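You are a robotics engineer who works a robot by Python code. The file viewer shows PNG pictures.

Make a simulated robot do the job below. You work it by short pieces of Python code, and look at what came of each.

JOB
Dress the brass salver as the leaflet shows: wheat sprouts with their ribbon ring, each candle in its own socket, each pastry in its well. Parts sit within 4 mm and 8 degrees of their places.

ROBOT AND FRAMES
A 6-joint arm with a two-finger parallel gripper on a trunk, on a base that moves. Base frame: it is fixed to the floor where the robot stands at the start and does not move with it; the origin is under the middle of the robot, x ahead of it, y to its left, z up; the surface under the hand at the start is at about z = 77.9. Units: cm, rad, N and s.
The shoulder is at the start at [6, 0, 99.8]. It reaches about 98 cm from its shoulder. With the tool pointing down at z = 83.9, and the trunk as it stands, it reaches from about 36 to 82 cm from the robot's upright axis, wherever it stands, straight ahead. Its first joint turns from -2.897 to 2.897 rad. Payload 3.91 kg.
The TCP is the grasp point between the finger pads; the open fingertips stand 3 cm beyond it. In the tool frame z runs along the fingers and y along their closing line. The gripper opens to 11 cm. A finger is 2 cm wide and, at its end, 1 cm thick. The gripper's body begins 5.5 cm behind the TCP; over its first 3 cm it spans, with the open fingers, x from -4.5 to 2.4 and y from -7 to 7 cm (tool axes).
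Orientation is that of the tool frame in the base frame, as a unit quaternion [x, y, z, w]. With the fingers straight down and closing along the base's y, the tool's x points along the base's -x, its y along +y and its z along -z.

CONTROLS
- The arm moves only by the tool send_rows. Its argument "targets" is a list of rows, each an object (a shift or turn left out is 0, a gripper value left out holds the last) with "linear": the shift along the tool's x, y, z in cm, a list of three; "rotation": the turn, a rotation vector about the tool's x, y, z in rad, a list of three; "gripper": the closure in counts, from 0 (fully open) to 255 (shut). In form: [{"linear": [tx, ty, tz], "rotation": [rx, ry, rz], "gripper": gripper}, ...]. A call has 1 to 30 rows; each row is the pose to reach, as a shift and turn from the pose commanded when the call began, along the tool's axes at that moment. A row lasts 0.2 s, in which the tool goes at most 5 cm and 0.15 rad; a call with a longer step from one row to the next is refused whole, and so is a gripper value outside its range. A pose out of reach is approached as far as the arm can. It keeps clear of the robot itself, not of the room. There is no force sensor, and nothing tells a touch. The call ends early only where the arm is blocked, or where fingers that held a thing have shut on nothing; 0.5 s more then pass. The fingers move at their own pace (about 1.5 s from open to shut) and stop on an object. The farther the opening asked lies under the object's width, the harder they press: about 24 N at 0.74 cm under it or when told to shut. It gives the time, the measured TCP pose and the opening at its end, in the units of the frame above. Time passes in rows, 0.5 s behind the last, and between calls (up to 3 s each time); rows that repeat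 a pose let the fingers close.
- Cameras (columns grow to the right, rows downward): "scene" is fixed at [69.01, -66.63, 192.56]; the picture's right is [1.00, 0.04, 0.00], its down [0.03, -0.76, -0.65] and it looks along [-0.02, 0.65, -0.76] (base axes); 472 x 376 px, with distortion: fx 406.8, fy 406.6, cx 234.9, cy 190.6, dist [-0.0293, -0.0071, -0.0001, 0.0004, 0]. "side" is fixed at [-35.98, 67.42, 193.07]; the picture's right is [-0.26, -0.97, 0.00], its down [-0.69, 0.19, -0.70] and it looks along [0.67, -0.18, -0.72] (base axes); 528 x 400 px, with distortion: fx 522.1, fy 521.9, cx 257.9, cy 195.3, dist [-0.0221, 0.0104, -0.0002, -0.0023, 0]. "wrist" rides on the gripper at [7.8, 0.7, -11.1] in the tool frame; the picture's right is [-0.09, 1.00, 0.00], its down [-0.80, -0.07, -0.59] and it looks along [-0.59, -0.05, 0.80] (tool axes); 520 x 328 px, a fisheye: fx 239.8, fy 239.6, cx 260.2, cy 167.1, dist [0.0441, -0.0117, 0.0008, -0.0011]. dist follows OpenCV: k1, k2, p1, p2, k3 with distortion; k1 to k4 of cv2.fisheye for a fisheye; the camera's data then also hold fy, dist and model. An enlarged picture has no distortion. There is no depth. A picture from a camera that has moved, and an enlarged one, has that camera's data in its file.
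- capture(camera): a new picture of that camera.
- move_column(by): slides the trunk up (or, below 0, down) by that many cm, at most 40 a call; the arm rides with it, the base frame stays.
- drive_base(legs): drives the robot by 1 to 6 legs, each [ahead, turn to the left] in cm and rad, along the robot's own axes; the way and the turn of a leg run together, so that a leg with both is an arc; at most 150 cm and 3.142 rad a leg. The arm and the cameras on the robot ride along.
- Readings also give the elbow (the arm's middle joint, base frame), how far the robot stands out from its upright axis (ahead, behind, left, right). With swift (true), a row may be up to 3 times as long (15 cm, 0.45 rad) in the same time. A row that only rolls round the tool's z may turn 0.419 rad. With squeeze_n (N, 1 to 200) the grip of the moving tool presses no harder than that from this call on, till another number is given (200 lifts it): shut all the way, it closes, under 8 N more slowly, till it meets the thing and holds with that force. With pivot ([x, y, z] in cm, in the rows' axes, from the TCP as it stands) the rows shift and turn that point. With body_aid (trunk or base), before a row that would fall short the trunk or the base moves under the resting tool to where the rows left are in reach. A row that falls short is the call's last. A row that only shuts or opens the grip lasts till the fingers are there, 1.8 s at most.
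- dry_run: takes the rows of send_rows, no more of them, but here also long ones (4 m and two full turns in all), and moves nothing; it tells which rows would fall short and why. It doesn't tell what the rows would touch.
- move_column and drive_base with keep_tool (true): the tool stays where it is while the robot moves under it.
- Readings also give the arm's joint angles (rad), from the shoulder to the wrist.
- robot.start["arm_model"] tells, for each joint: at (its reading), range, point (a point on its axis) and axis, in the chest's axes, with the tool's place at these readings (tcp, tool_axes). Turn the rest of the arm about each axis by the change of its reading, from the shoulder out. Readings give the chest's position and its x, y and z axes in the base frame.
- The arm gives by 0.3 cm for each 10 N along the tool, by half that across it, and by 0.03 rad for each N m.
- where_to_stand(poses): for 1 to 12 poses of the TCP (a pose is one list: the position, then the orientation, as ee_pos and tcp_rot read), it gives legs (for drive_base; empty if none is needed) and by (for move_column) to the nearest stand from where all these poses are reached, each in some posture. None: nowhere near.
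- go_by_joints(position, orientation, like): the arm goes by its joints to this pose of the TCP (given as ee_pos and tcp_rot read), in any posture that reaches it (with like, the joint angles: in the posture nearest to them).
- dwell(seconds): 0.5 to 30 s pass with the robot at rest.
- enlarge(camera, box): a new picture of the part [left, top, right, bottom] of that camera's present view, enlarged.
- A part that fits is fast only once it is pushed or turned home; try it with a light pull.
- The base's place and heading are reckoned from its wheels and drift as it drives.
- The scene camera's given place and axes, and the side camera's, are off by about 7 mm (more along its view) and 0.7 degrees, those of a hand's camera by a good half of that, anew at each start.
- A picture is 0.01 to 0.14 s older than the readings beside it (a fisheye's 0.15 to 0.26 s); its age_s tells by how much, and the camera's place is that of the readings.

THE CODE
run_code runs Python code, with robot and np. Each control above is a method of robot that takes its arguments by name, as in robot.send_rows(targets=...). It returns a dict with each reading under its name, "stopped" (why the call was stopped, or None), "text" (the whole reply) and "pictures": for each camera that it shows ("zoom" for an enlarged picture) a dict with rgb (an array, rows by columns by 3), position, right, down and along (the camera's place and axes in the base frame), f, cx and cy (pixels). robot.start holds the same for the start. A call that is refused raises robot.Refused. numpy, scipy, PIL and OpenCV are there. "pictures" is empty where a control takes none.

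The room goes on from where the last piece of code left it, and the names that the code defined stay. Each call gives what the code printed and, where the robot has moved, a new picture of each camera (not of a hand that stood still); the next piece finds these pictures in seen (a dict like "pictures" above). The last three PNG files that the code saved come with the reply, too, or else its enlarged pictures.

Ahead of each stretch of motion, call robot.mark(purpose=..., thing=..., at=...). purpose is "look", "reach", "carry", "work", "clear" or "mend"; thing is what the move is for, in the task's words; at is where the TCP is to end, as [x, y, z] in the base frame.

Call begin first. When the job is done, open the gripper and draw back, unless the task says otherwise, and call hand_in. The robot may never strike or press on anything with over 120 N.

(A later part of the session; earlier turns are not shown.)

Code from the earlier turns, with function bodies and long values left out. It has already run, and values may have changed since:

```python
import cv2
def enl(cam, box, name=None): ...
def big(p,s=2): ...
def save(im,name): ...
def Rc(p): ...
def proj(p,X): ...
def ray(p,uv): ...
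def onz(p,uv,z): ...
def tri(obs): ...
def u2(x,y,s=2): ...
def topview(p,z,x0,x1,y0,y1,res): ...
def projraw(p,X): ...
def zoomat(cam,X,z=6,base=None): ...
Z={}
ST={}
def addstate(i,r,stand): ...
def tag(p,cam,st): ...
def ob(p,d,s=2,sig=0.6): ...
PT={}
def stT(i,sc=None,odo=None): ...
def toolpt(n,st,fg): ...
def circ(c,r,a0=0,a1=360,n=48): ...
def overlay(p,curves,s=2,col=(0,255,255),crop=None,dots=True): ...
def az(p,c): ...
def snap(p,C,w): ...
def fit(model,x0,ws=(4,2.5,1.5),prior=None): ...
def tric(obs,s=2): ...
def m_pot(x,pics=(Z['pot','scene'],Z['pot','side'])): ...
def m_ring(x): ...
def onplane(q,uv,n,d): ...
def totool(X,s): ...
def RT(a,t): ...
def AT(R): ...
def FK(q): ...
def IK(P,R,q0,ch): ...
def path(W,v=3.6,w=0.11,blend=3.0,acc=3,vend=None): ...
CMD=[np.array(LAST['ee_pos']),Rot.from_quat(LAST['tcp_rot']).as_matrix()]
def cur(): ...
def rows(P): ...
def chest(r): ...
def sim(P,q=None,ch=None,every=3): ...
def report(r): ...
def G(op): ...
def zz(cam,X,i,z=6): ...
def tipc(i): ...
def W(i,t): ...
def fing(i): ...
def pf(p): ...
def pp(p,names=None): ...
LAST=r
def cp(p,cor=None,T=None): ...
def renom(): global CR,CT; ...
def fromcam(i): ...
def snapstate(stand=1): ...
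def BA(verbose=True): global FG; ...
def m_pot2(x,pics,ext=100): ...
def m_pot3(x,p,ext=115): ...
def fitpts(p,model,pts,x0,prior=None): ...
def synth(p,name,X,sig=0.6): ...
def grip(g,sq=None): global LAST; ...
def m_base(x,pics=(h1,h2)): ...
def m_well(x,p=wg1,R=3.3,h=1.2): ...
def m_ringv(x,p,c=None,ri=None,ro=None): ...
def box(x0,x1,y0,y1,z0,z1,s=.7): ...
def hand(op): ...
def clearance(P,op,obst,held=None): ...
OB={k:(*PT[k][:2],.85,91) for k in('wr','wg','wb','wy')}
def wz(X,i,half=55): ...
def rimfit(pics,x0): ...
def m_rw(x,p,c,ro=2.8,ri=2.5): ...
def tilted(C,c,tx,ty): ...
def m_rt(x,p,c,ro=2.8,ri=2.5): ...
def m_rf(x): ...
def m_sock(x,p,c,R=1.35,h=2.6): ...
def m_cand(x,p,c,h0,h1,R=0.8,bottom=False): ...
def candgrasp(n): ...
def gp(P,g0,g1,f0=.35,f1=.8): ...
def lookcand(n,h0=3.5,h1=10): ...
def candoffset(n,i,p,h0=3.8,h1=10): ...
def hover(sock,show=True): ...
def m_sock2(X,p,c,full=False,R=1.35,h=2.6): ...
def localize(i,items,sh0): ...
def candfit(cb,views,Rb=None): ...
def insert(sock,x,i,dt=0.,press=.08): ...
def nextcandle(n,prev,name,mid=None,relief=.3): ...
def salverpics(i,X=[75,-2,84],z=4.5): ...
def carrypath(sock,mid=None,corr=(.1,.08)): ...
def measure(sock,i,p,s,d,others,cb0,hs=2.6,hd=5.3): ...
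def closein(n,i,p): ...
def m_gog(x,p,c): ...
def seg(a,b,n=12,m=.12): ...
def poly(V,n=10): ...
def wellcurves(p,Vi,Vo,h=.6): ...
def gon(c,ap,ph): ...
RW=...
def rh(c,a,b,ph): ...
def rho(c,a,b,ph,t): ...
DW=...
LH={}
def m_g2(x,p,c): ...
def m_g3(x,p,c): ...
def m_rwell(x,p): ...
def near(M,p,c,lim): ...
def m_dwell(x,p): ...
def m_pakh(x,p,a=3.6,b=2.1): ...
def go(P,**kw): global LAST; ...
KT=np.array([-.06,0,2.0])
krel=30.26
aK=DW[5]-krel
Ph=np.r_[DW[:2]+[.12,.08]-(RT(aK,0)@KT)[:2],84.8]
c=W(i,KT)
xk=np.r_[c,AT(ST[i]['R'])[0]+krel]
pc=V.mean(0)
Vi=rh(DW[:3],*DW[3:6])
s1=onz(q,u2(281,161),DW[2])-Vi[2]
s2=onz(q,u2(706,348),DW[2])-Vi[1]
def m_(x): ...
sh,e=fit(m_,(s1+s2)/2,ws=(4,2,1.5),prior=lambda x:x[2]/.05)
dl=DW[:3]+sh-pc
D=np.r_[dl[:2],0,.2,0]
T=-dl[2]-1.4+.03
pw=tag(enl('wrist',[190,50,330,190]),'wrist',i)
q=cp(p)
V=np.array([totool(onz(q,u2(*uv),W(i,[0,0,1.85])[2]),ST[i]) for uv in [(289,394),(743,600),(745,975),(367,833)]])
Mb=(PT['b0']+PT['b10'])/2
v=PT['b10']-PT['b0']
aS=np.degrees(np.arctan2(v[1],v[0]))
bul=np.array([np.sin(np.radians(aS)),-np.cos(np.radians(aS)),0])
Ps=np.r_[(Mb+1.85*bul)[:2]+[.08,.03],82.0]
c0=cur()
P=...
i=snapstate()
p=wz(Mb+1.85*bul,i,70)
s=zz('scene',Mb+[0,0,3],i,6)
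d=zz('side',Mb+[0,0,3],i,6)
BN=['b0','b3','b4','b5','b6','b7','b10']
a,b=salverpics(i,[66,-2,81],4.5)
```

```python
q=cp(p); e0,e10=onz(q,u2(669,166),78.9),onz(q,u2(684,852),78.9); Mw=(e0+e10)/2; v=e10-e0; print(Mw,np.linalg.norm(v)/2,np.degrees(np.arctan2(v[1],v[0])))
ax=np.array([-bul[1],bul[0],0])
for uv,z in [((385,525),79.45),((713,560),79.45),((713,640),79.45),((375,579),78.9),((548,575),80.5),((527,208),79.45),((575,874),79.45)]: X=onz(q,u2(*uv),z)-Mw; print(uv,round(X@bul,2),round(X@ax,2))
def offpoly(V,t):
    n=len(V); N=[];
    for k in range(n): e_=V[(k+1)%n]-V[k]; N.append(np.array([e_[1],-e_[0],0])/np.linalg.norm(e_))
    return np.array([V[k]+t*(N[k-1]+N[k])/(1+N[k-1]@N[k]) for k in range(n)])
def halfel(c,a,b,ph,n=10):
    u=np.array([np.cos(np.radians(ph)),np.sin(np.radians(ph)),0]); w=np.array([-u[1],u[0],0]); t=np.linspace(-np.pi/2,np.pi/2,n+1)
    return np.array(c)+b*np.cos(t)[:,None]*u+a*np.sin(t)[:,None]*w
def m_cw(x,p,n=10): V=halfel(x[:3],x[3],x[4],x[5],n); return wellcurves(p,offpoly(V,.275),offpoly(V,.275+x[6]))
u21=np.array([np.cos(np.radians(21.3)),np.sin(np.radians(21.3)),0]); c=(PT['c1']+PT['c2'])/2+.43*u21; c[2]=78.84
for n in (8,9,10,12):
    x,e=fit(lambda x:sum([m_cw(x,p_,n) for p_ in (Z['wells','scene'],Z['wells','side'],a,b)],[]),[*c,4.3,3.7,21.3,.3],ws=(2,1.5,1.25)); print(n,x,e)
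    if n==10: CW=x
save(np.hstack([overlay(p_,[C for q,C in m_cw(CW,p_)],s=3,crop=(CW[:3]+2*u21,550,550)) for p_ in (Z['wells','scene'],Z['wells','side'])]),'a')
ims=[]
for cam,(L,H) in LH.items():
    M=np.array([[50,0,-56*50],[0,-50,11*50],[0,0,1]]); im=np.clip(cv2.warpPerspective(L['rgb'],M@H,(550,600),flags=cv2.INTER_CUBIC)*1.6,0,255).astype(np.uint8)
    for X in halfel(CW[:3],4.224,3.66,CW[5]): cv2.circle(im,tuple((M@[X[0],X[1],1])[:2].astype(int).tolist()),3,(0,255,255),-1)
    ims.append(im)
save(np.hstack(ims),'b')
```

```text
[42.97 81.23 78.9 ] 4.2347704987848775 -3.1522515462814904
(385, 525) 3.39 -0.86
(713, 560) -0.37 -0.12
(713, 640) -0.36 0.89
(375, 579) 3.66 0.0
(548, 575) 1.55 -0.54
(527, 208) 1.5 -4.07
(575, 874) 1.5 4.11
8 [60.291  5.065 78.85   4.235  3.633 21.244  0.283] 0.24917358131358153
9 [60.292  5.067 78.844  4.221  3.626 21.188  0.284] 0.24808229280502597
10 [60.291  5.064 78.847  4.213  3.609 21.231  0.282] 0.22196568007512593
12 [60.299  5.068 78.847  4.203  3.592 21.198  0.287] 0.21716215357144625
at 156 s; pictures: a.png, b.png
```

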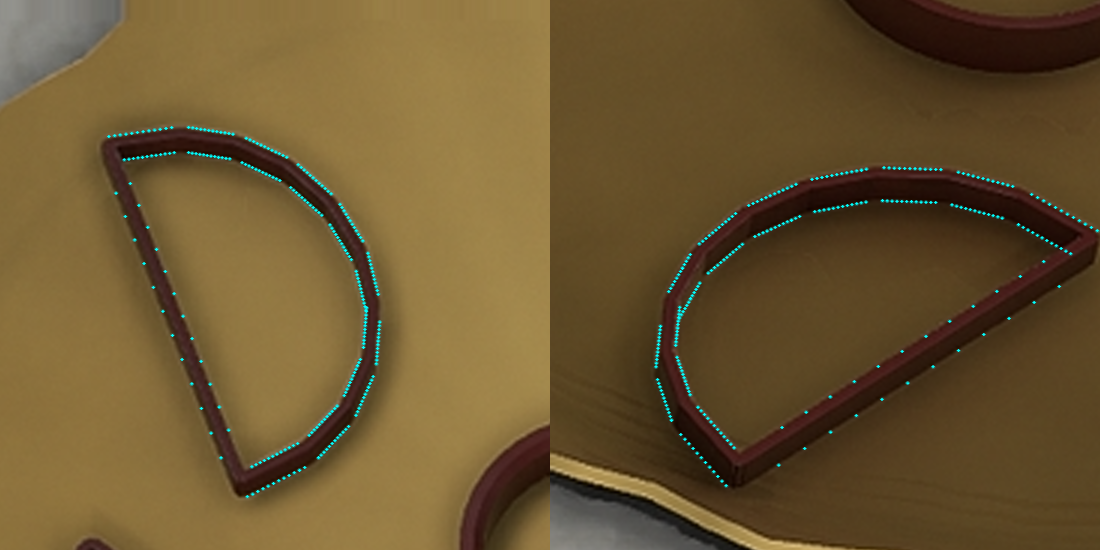

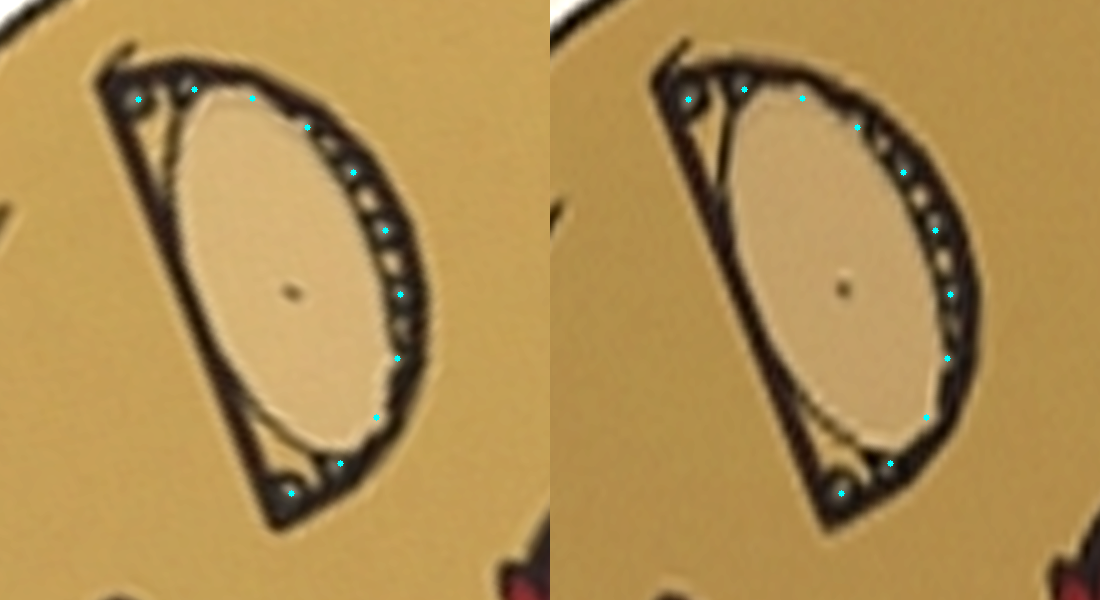

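```python
t=totool(Mw+1.78*bul,ST[i]); tg=cur(); tg[:3]+=ST[i]['R']@(t*[1,1,0]); tg[2]=82.0; print(tg,t); assert np.linalg.norm(tg[:3]-Ps)<.35
r=go(path([cur(),tg],v=1.6,acc=2))
i0=snapstate(); p0=tag(enl('wrist',[180,45,340,205]),'wrist',i0)
r=grip(G(3.0),4)
i=snapstate(); p=tag(enl('wrist',[180,45,340,205]),'wrist',i); pp(p,BN)
save(big(p0),'a'); save(big(p),'b'); d=zz('side',Mb+[0,0,3],i,6); save(overlay(d,[PT[n][None] for n in BN]+fing(i),s=3,crop=(Mb+[0,-2,1],700,700)),'c')
```

```text
[43.04  79.365 82.    -3.108  0.   ] [-0.05   0.027  7.439]
t 157.8 stopped None pos [43.0, 79.37, 82.03] err [-0.04   0.005  0.03 ] AT [-3.208 -0.111 -0.118] open 5.92 chest [11.44, 18.55, 100.65] q [0.117, 0.848, 0.0, 1.45, 0.0, 0.845, 1.138]
state 42 cam-derived [42.948 79.393 81.993] [-3.118  0.008 -0.106] ee [43.   79.37 82.03] [-3.208 -0.111 -0.118] cmd [43.04  79.365 82.    -3.108  0.   ]
t 159.9 stopped None pos [43.03, 79.4, 81.99] err [-0.01   0.035 -0.01 ] AT [-3.208 -0.108 -0.232] open 3.22 chest [11.44, 18.56, 100.65] q [0.117, 0.85, 0.0, 1.447, -0.002, 0.846, 1.14]
state 43 cam-derived [42.984 79.425 81.952] [-3.111 -0.006 -0.207] ee [43.03 79.4  81.99] [-3.208 -0.108 -0.232] cmd [43.04  79.365 82.    -3.108  0.   ]
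b0 (694.7, 181.7); b3 (404.1, 386.9); b4 (370.6, 500.7); b5 (372.9, 611.3); b6 (404.7, 709.3); b7 (456.3, 787.6); b10 (703.2, 880.8);
at 160 s; pictures: scene, wrist, side, a.png, b.png, c.png
```

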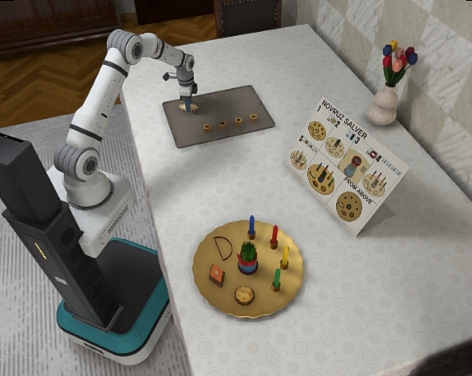

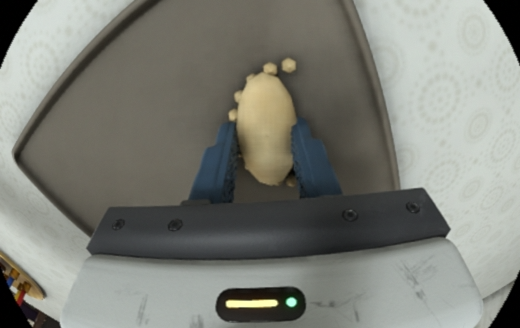

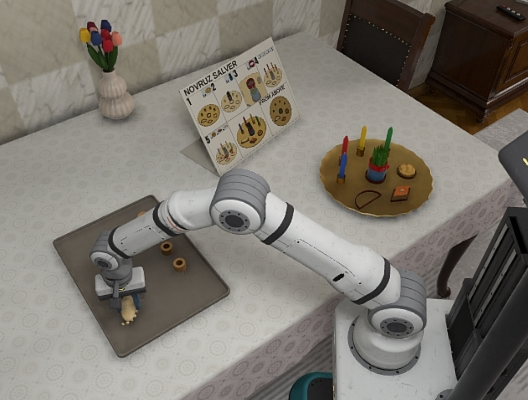

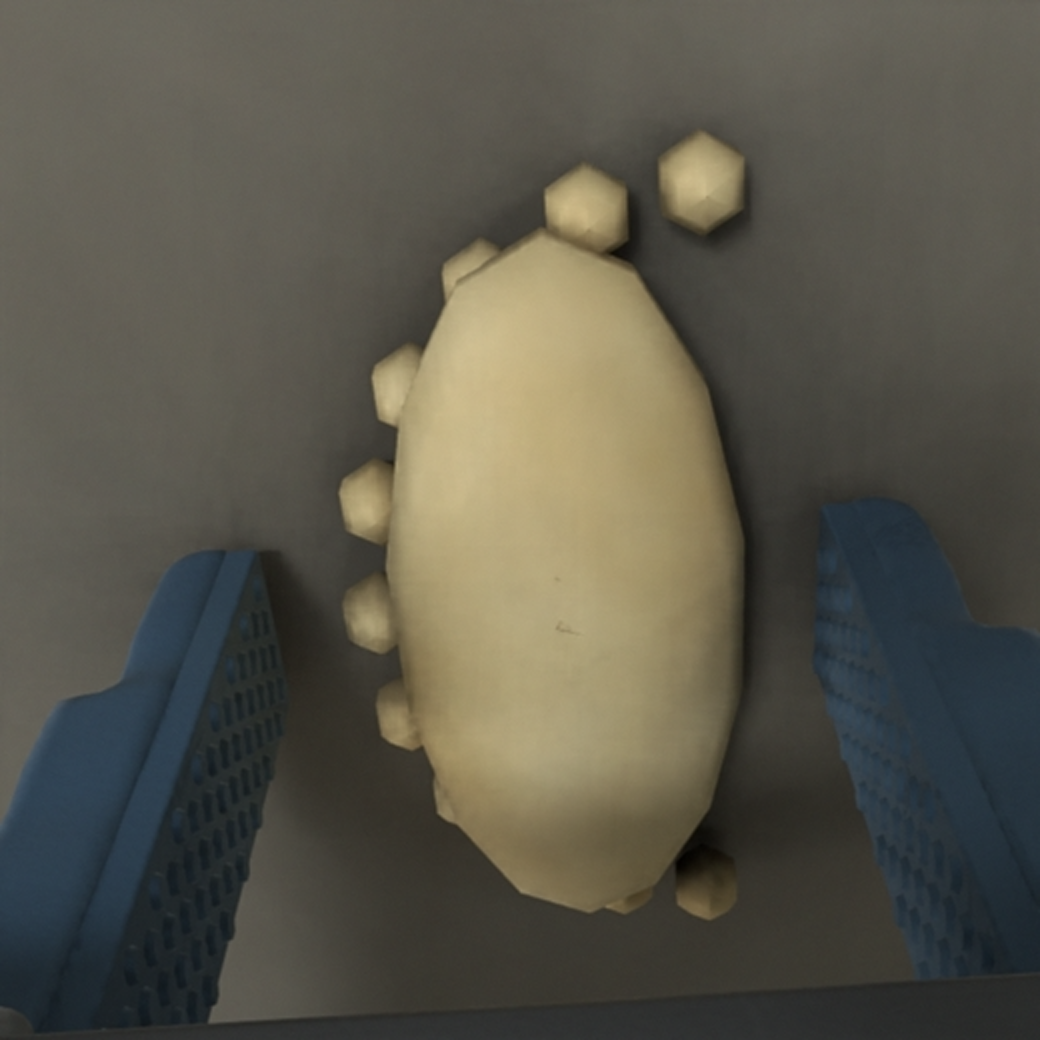

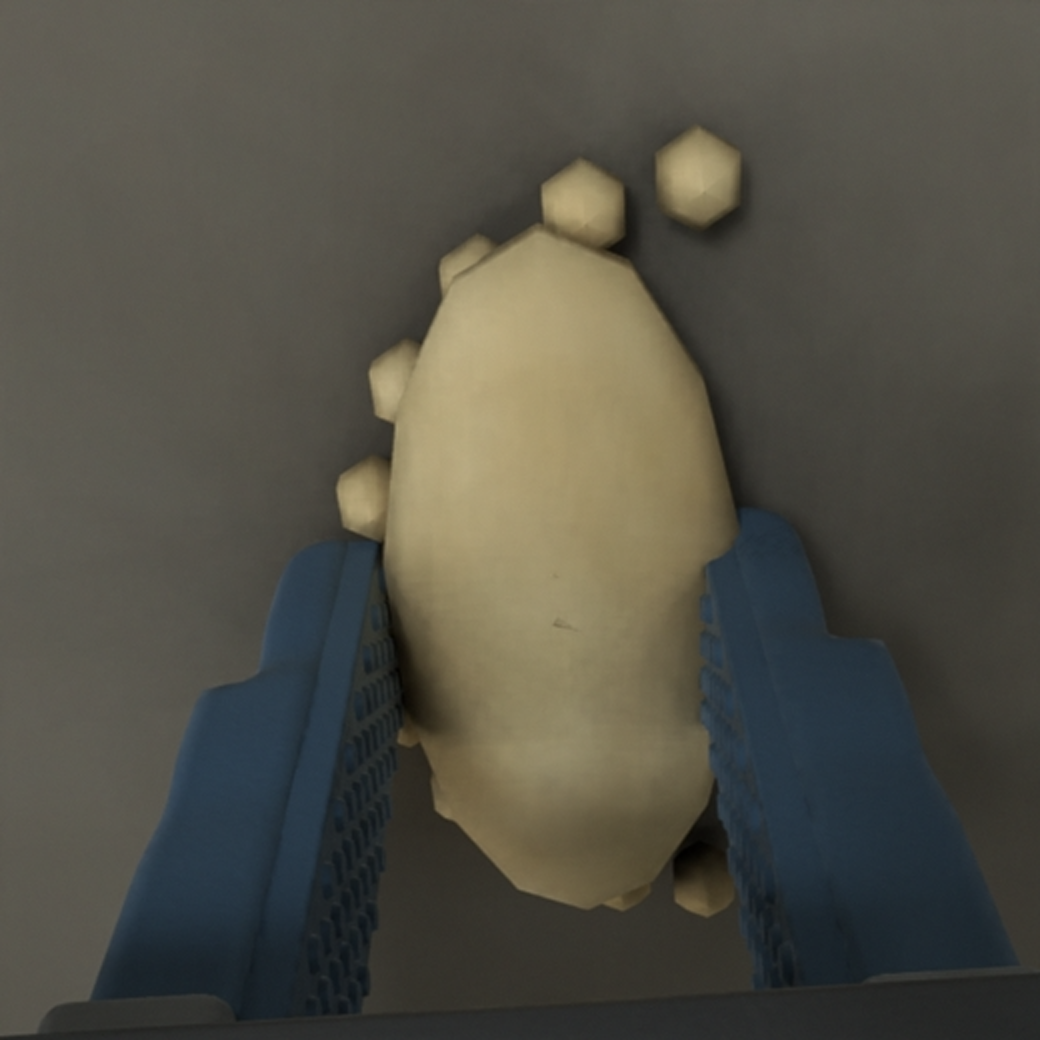

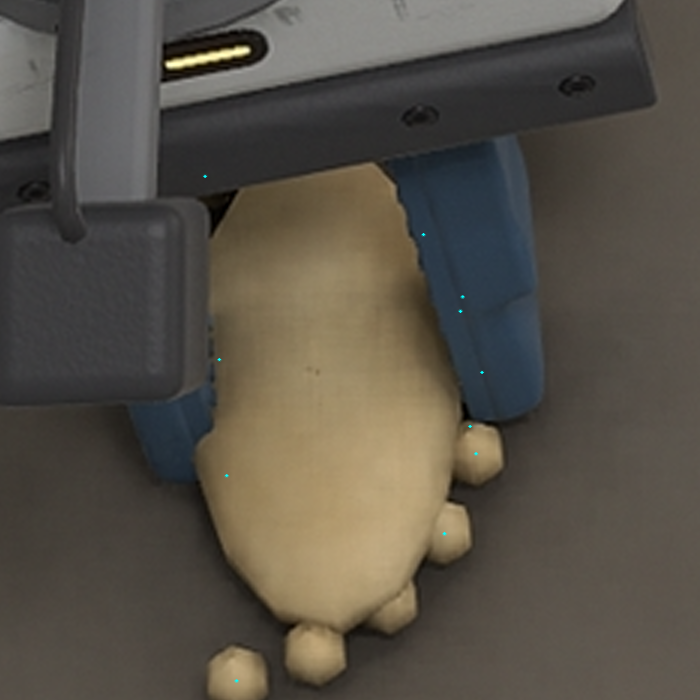

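```python
q=cp(p); zb=ST[i]['pos'][2]-3.08; e0,e10=onz(q,u2(698.5,178),zb),onz(q,u2(704,880),zb); MT=totool((e0+e10)/2,ST[i]); v=e10-e0; srel=np.degrees(np.arctan2(v[1],v[0]))-AT(ST[i]['R'])[0]; print(MT,np.linalg.norm(v)/2,srel)
pA=p; aP=CW[5]+90-srel; Ph=np.r_[CW[:2]+[.12,.1]-(RT(aP,0)@MT)[:2],84.4]; print(Ph,aP)
c0=cur()
robot.mark(purpose='carry',thing='half-moon pastry',at=[*Ph[:2].tolist(),81.9])
r=go([np.r_[c0+[0,0,z,0,0],255] for z in(.25,.7,1.2)],squeeze_n=5)
i=snapstate(); p=tag(enl('wrist',[180,45,340,205]),'wrist',i); s=zz('scene',Mb+[0,0,3],i,6)
save(np.hstack([pA['rgb'],p['rgb']]),'a'); save(overlay(s,[PT[n][None] for n in BN],s=3,crop=(Mb+[0,-2,1],600,500)),'b')
c0=cur()
P=path([c0,c0+[0,0,4.5,0,0],[57.5,22,91,95,0],[*Ph[:2]+[-1.3,0],90,aP,0],[*Ph[:2],86,aP,0],[*Ph,aP,0]],v=3.8,w=.13,blend=1.8,acc=3)
helds=np.vstack([circ([0,0,3.7],4.6),circ([0,0,1.5],4.6)])
sim(P,every=5); clearance(np.vstack([P,P[-1]-[0,0,2.6,0,0]]),5,OB,helds)
```

```text
[0.07  1.77  3.074] 4.2424747734869035 -0.17344870295625014
[62.034  5.875 84.4  ] 111.4045175560556
t 161.2 stopped None pos [43.03, 79.47, 83.11] err [-0.01   0.105 -0.09 ] AT [-3.208 -0.108 -0.232] open 2.85 chest [11.45, 18.56, 100.65] q [0.117, 0.831, 0.0, 1.445, -0.002, 0.869, 1.14]
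state 44 cam-derived [42.95  79.449 83.022] [-3.111 -0.079 -0.189] ee [43.03 79.47 83.11] [-3.208 -0.108 -0.232] cmd [43.04  79.365 83.2   -3.108  0.   ]
0 [43.  79.3 84.3 -3.1  0. ] [ 0.12  0.8   1.45 -0.    0.89  1.13] 0.0
5 [46.5 65.5 88.5 20.7  0. ] [0.3  0.54 1.81 0.   0.79 0.54] 0.0
10 [51.2 47.2 89.6 52.   0. ] [ 0.65  0.35  2.09  0.    0.69 -0.36] 0.0
15 [55.8 28.9 90.6 83.3  0. ] [ 1.09  0.3   2.13  0.    0.7  -1.34] 0.0
20 [ 59.8  10.4  90.3 106.8   0. ] [ 1.49  0.42  1.95  0.    0.77 -2.15] 0.0
24 [ 62.    5.9  84.4 111.4   0. ] [ 1.56  0.59  1.87  0.    0.69 -2.31] 0.0
rows 25 max joint step 0.2
clear sb (3.92, 'held', 24.0)
clear sprouts (2.04, 'cam', 25.0)
clear pot (2.92, 'held', 25.0)
clear ring (3.13, 'held', 24.0)
clear cb (3.13, 'rail', 24.0)
at 161 s; pictures: scene, wrist, side, a.png, b.png
```

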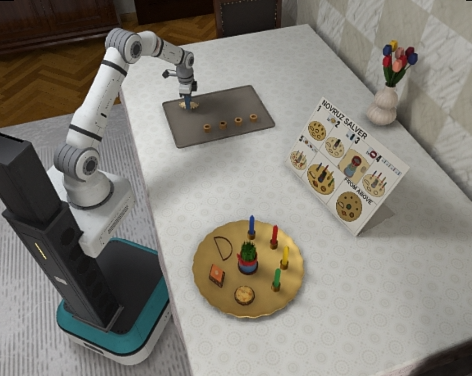

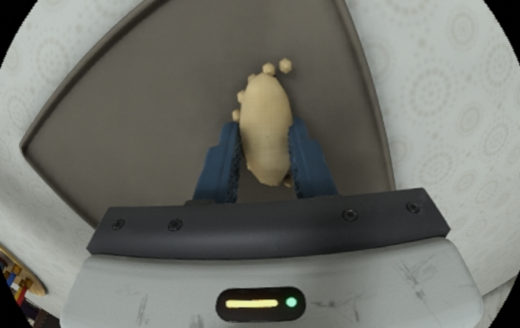

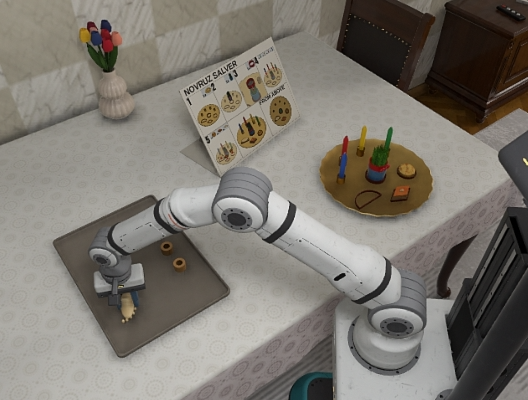

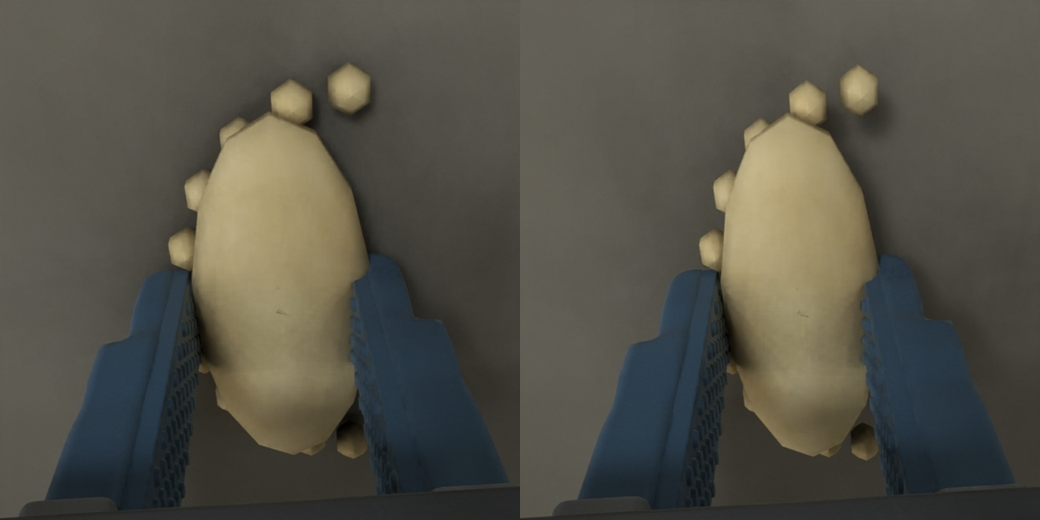

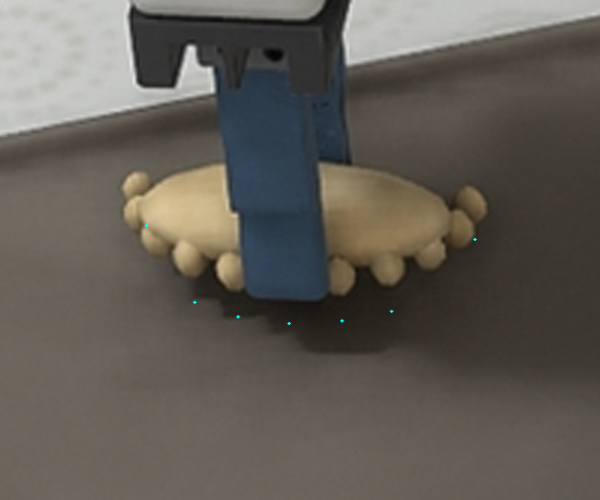

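```python
pB=p
r=go(np.c_[P,np.full(len(P),G(2.55))])
i=snapstate(); c=W(i,MT); p=tag(enl('wrist',[180,25,340,205]),'wrist',i); pC=tag(enl('wrist',[180,45,340,205]),'wrist',i)
s=zz('scene',CW[:3]+[1,0,3],i,6); d=zz('side',CW[:3]+[1,0,3],i,6)
bd=halfel(c,4.235,3.66,AT(ST[i]['R'])[0]+srel-90)
save(overlay(p,[C for q,C in m_cw(CW,p)]+[bd]),'a'); save(np.hstack([overlay(q_,[bd],s=3,crop=(c+[1.5,0,-1],600,700)) for q_ in(s,d)]),'b'); save(np.hstack([pB['rgb'],pC['rgb']]),'c')
```

```text
t 166.8 stopped None pos [61.93, 6.02, 84.28] err [-0.104  0.145 -0.12 ] AT [111.095   0.224  -0.124] open 2.8 chest [11.44, 18.52, 100.65] q [1.56, 0.599, 0.0, 1.876, 0.003, 0.665, -2.302]
state 45 cam-derived [61.784  6.077 84.232] [111.248   0.005  -0.11 ] ee [61.93  6.02 84.28] [111.095   0.224  -0.124] cmd [ 62.034   5.875  84.4   111.405   0.   ]
at 167 s; pictures: scene, wrist, side, a.png, b.png, c.png
```

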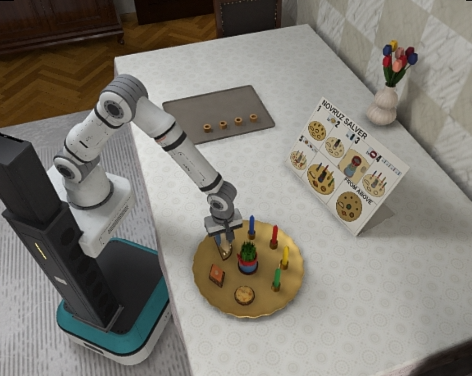

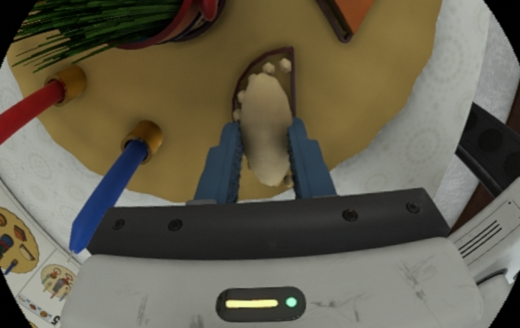

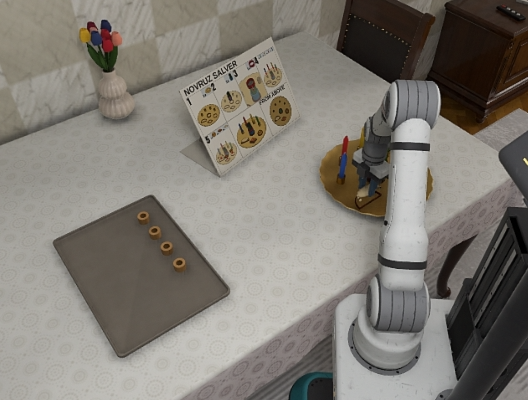

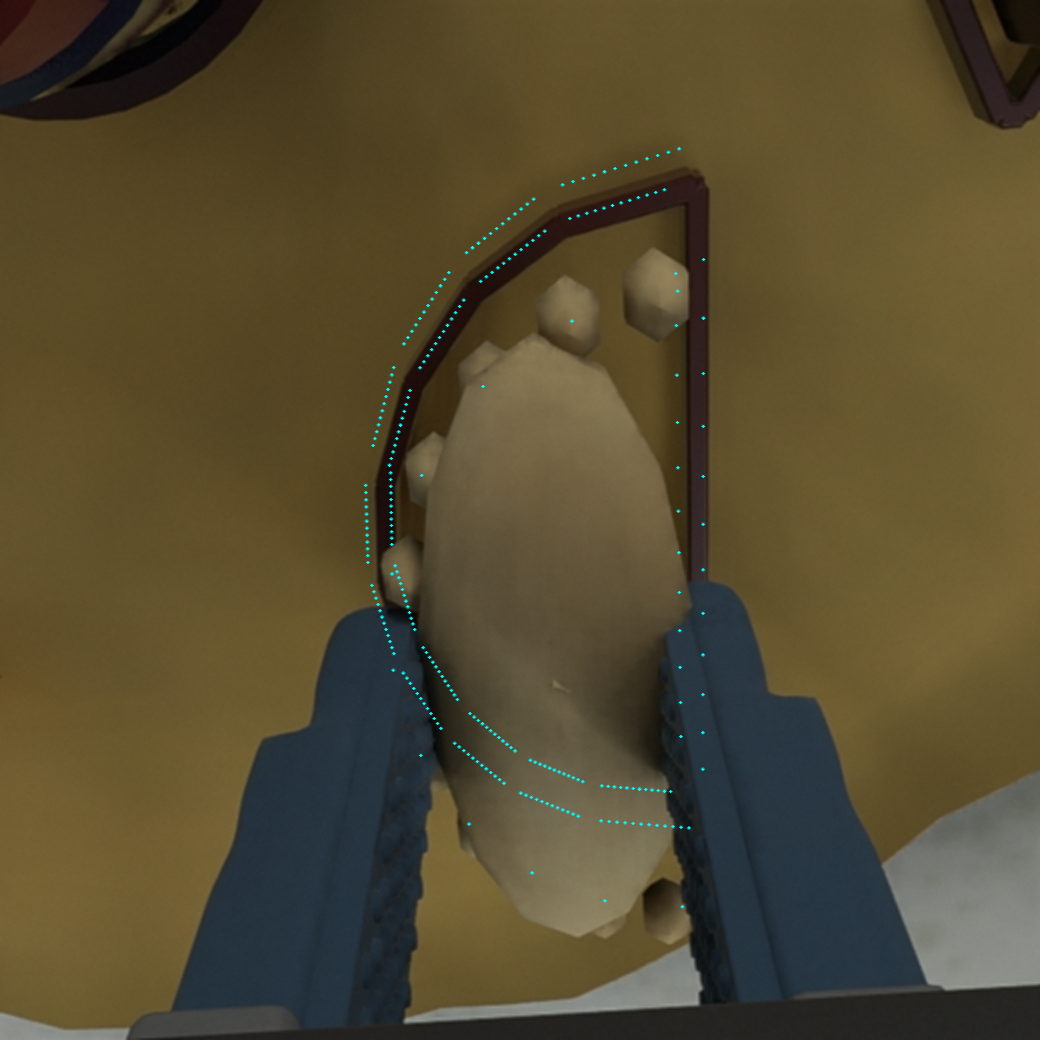

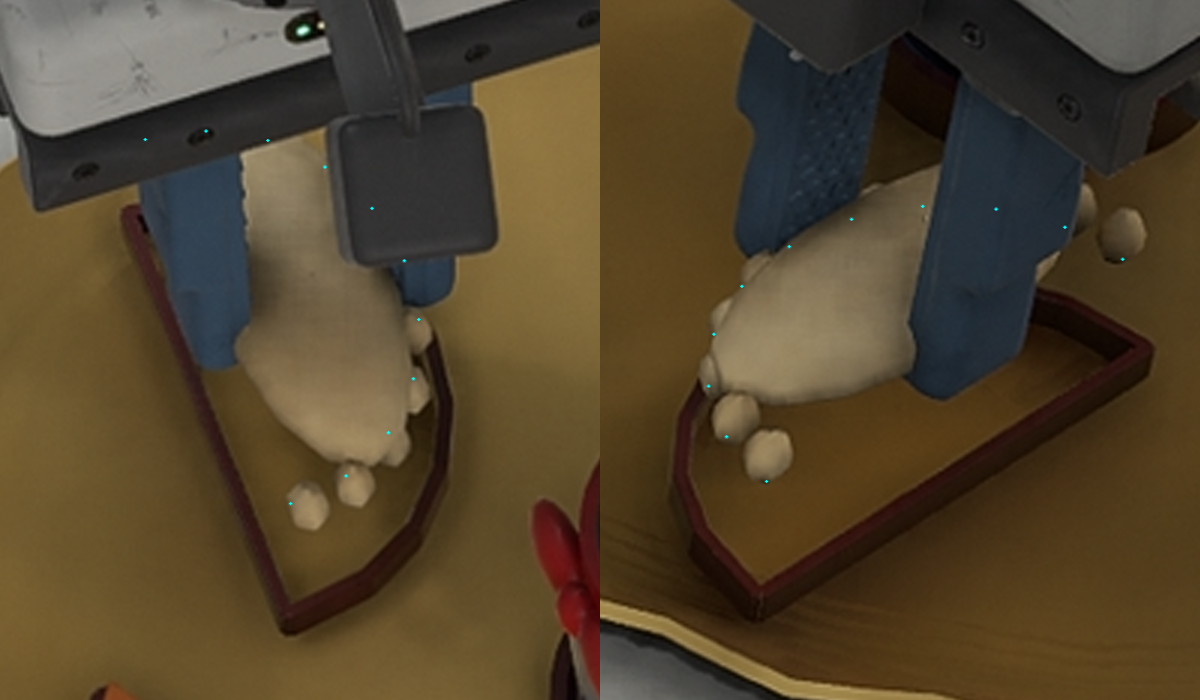

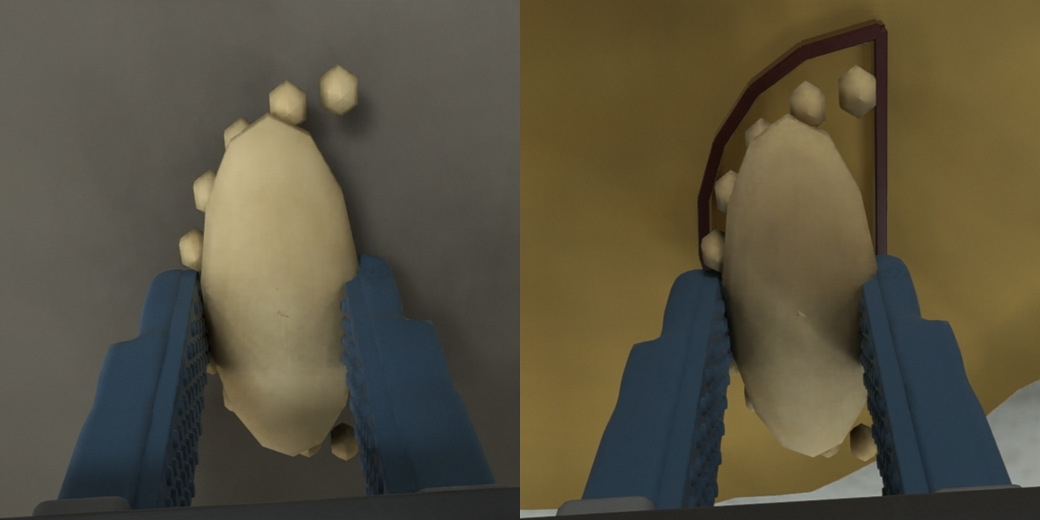

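```python
q=cp(p); Vi=offpoly(halfel(CW[:3],CW[3],CW[4],CW[5]),.275); s1=onz(q,u2(687,206),CW[2])-Vi[0]; print(s1)
p2=wz(PT['sb'],i,40)
def m_(x):
    M=m_cw(CW+np.r_[x,0,0,0,0],p); return [M[0],M[2],M[1],M[3],M[5],M[7],(p,M[21][1][6:]),(p,seg(Vi[-1],Vi[0])[6:10]+x)]+m_sock2(PT['sb']+x,p2,PT['sb'])
sh,e=fit(m_,s1,ws=(4,2,1.5),prior=lambda x:x[2]/.1); dl=CW[:3]+sh-c; print(sh,e,'delta',dl)
def uncrop(pic,uv,X,s_,w,h):
    cc=(proj(cp(pic),X)[0]+.5)*s_; o=np.array([int(cc[0])+.5-(w-1)/2,int(cc[1])+.5-(h-1)/2]); return (np.array(uv)+o+.5)/s_-.5
X=c+[1.5,0,-1]; B0,e=tri([(cp(s),uncrop(s,(307,506),X,3,600,700)),(cp(d),uncrop(d,(522,234),X,3,600,700))]); B10=onz(cp(d),uncrop(d,(168,455),X,3,600,700),B0[2])
e0=onz(q,u2(657,294),c[2]); sq=MT[1]-totool(e0,ST[i])[1]; print('b0',B0,e,'b10',B10,'squash',sq,np.degrees(np.arctan2(*(B10-B0)[1::-1])))
print('delta fixed',CW[:3]-((B0+B10)/2-sq*u21))
save(overlay(p,[C for q_,C in m_(sh) if q_ is p]),'a')
```

```text
[-0.17   0.184  0.   ]
[-0.154  0.178 -0.09 ] 0.217019917774577 delta [-0.027 -0.131 -2.398]
b0 [62.033  1.275 81.339] [np.float64(0.03467763362629757), np.float64(0.03467763362627936)] b10 [59.023  9.159 81.339] squash 0.19898504927007155 110.89527871790582
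delta fixed [-0.052 -0.081 -2.492]
at 167 s; pictures: a.png
```

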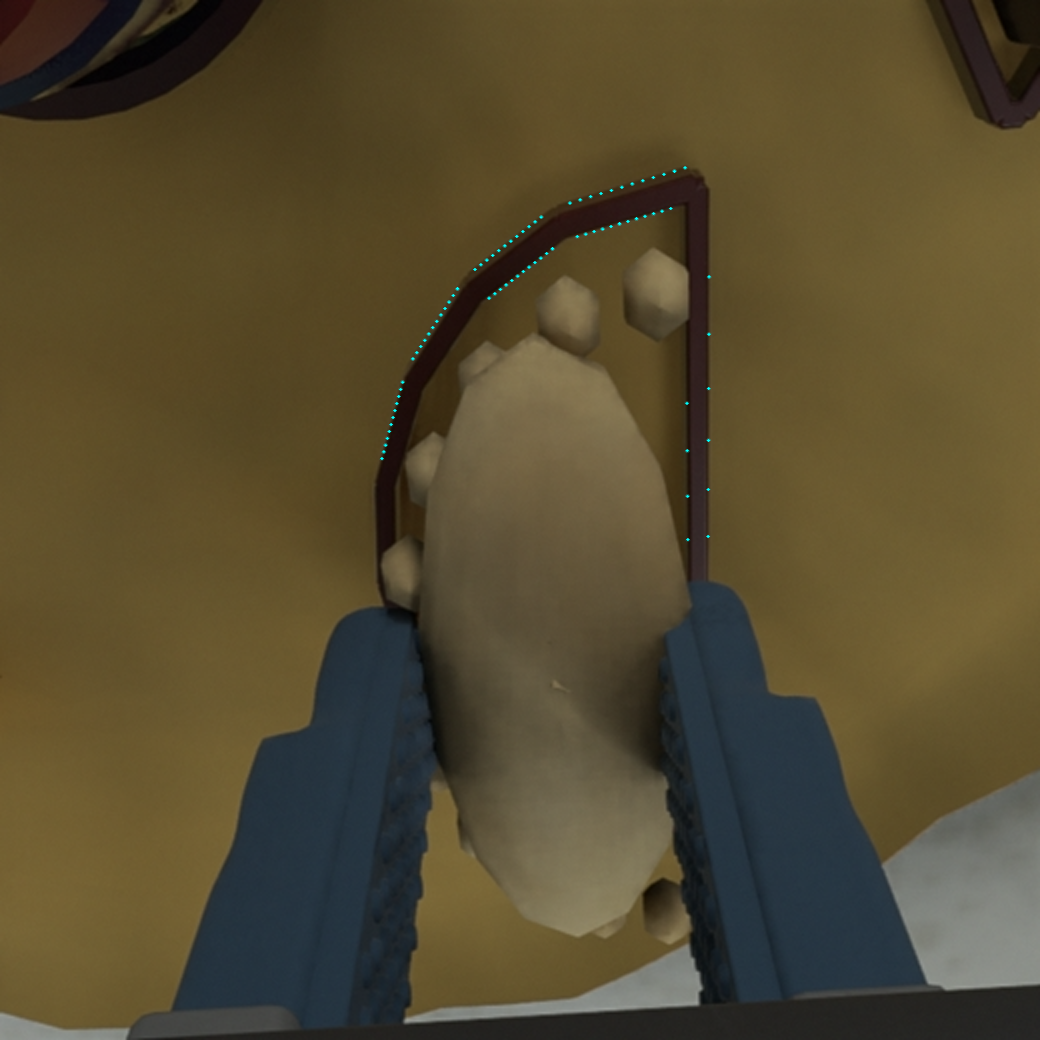

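```python
c0=cur(); D=np.array([-.04,-.11,0,.2,0]); T=2.45
r=go([c0+D*min(1,(k+1)/2)-[0,0,z*T,0,0] for k,z in enumerate([.17,.42,.65,.83,.94,1])])
i=snapstate(); pw=tag(enl('wrist',[180,25,340,205]),'wrist',i); save(big(pw),'b')
assert r['ee_pos'][2]-cur()[2]<.3
robot.mark(purpose='clear',thing='half-moon pastry',at=[52,12,99])
r=grip(G(5.3))
i=snapstate(); p=tag(enl('wrist',[180,25,340,205]),'wrist',i); save(big(p),'a')
s=zz('scene',CW[:3]+[1,0,3],i,6); d=zz('side',CW[:3]+[1,0,3],i,6); bd=halfel(CW[:3]-[0,0,.07],4.235,3.66,CW[5])
save(np.hstack([overlay(q_,[bd],s=3,crop=(CW[:3]+[1.5,0,1],600,700)) for q_ in(s,d)]),'c')
```

```text
t 168.3 stopped None pos [61.77, 5.71, 82.01] err [-0.224 -0.055  0.06 ] AT [111.508  -0.03   -0.159] open 2.8 chest [11.43, 18.54, 100.66] q [1.564, 0.642, 0.0, 1.878, 0.002, 0.62, -2.313]
state 46 cam-derived [61.895  5.852 81.977] [111.614   0.112  -0.099] ee [61.77  5.71 82.01] [111.508  -0.03   -0.159] cmd [ 61.994   5.765  81.95  111.605   0.   ]
t 169.3 stopped None pos [61.87, 5.91, 81.88] err [-0.124  0.145 -0.07 ] AT [111.508   0.159  -0.03 ] open 5.26 chest [11.43, 18.53, 100.65] q [1.564, 0.644, 0.0, 1.878, 0.002, 0.62, -2.311]
state 47 cam-derived [61.848  5.833 81.958] [111.584   0.142   0.118] ee [61.87  5.91 81.88] [111.508   0.159  -0.03 ] cmd [ 61.994   5.765  81.95  111.605   0.   ]
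at 169 s; pictures: scene, wrist, side, b.png, a.png, c.png
```

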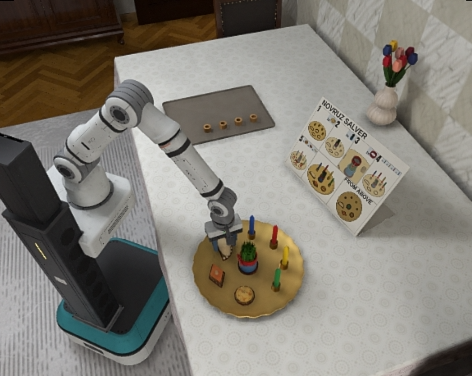

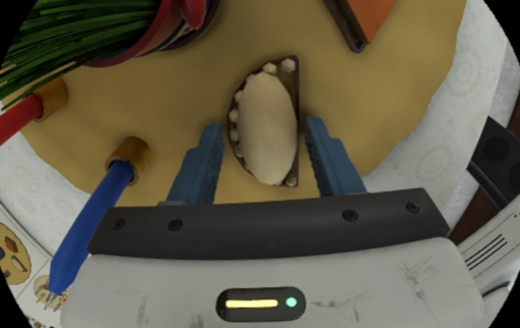

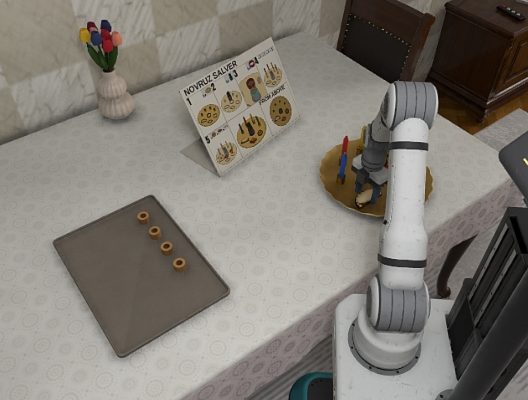

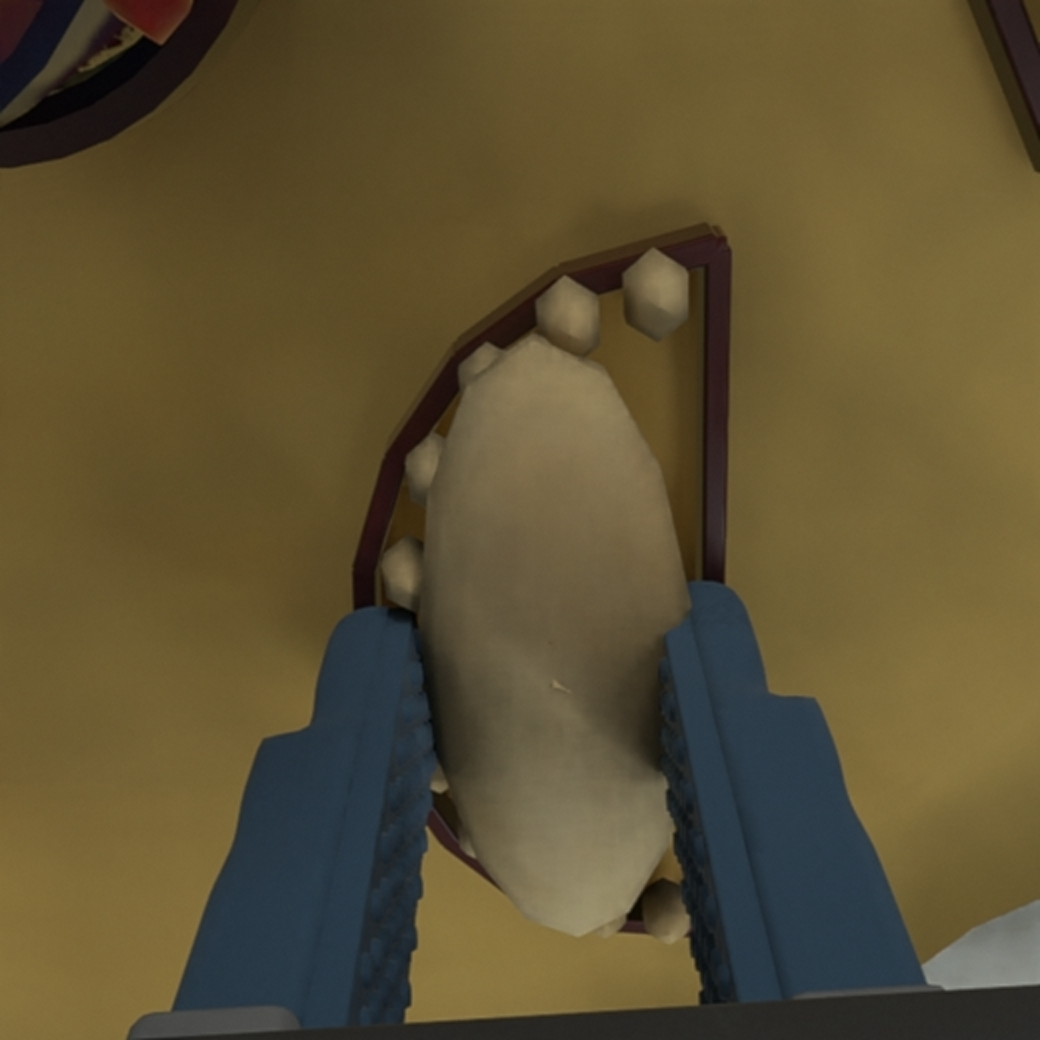

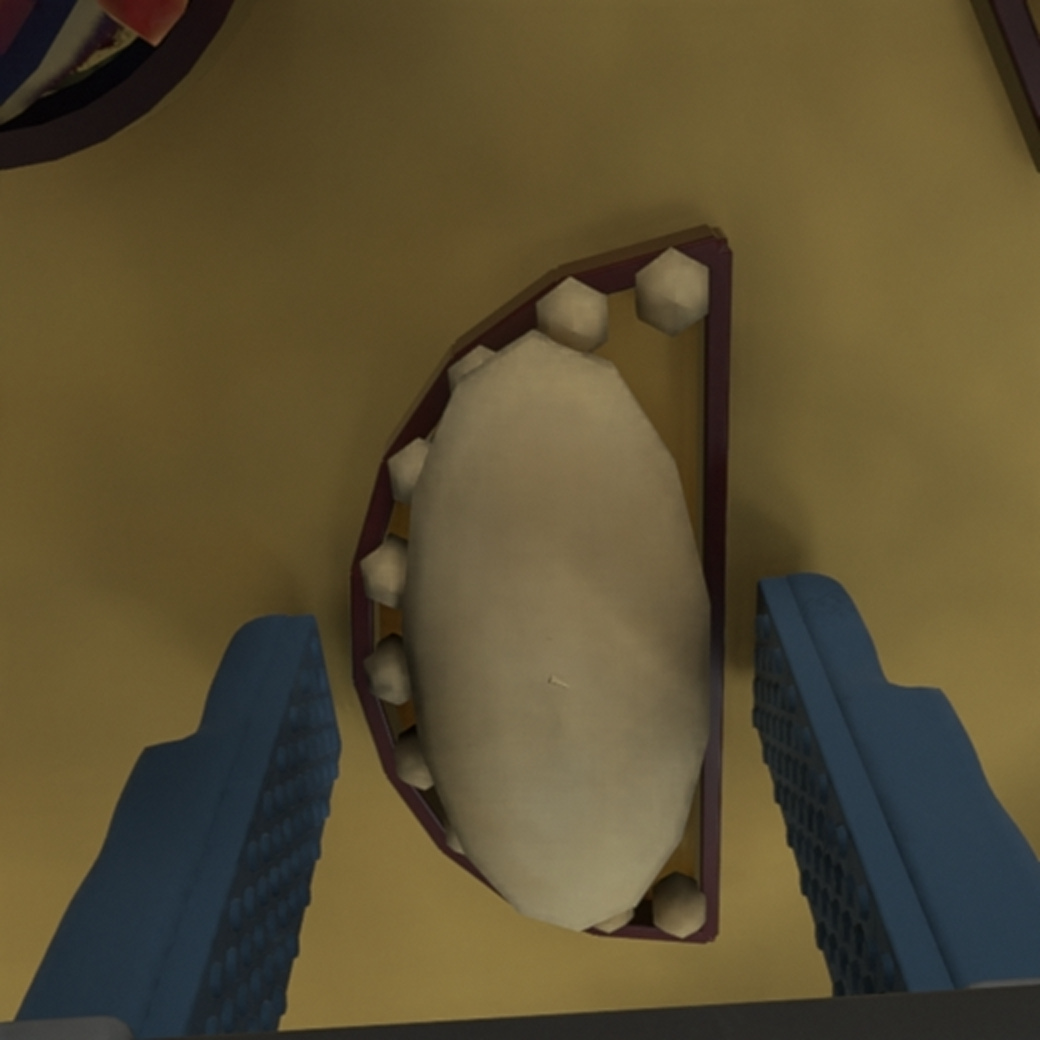

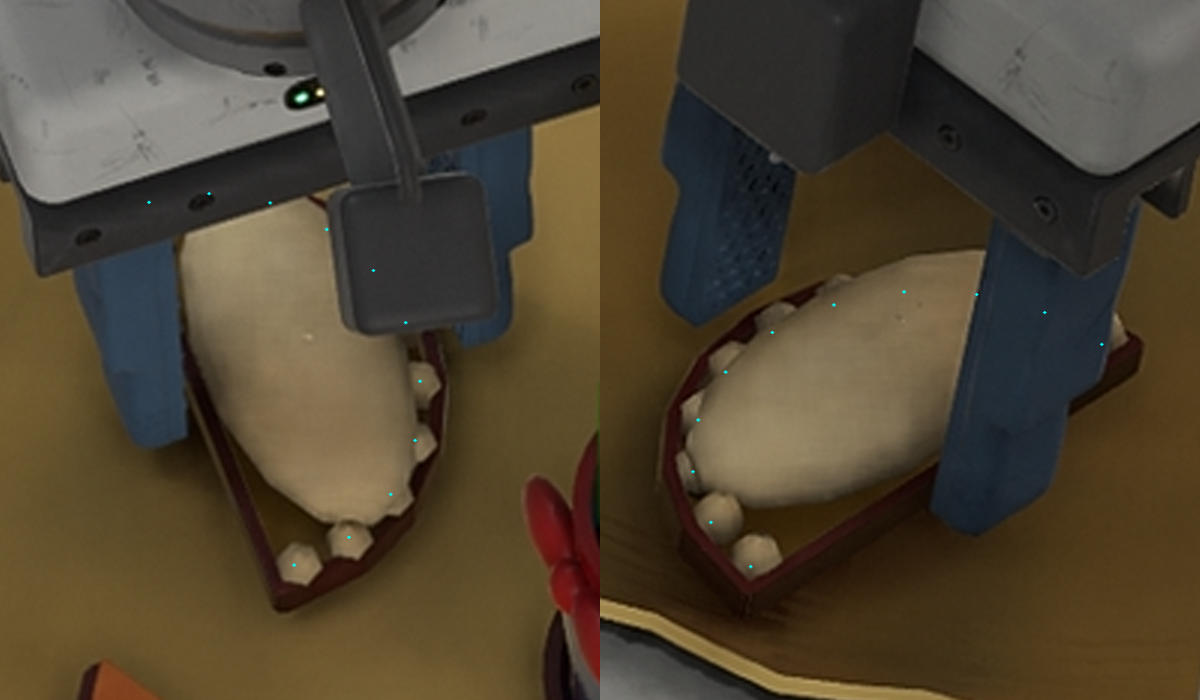

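```python
c0=cur()
P=path([c0,[*c0[:2],87,c0[3],0],[60.5,7.5,94,c0[3],0],[53,16,100,c0[3],0]],v=4,blend=2)
clearance(P[:5],5.3,OB); clearance(P[4:],11,OB)
robot.mark(purpose='clear',thing='brass salver',at=[53,16,100])
r=go(gp(P,G(5.3),0,.4,.7),squeeze_n=200)
i=snapstate()
FA=zz('scene',[70,0,83],i,3.5); FB=zz('side',[70,-1,83],i,4)
bd=halfel(CW[:3]-[0,0,.07],4.235,3.66,CW[5]); cw=PT['cw']; w21=np.array([-u21[1],u21[0],0])
L=[bd,circ(RW[:3]+[0,0,.7],2.6,n=24),circ(cw+[0,0,5.6],2.8,n=24),np.array([cw+[0,0,4.75]-3.09*u21+k*w21 for k in(-2.25,0,2.25)])]+poly(rh(DW[:3]+[0,0,1.4],3.6,2.1,DW[5]),5)+[PT[k][None]+[0,0,9.9] for k in('sb','sr','sy','sg')]
save(overlay(FA,L),'a'); save(overlay(FB,L),'b')
FC=zz('scene',[65,-1,81],i,5); save(overlay(FC,L),'c')
```

```text
clear sprouts (2.96, 'cam', 0.0)
clear cb (3.22, 'rail', 0.0)
clear cb (3.67, 'fin-1', 0.0)
t 171.9 stopped None pos [52.87, 15.99, 99.91] err [-0.13 -0.01 -0.09] AT [111.602  -0.224   0.125] open 10.99 chest [11.44, 18.53, 100.65] q [1.4, 0.117, 0.0, 2.108, -0.003, 0.916, -2.145]
state 48 cam-derived [52.884 16.148 99.981] [111.686  -0.203   0.092] ee [52.87 15.99 99.91] [111.602  -0.224   0.125] cmd [ 53.     16.    100.    111.605   0.   ]
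at 172 s; pictures: scene, wrist, side, a.png, b.png, c.png
```

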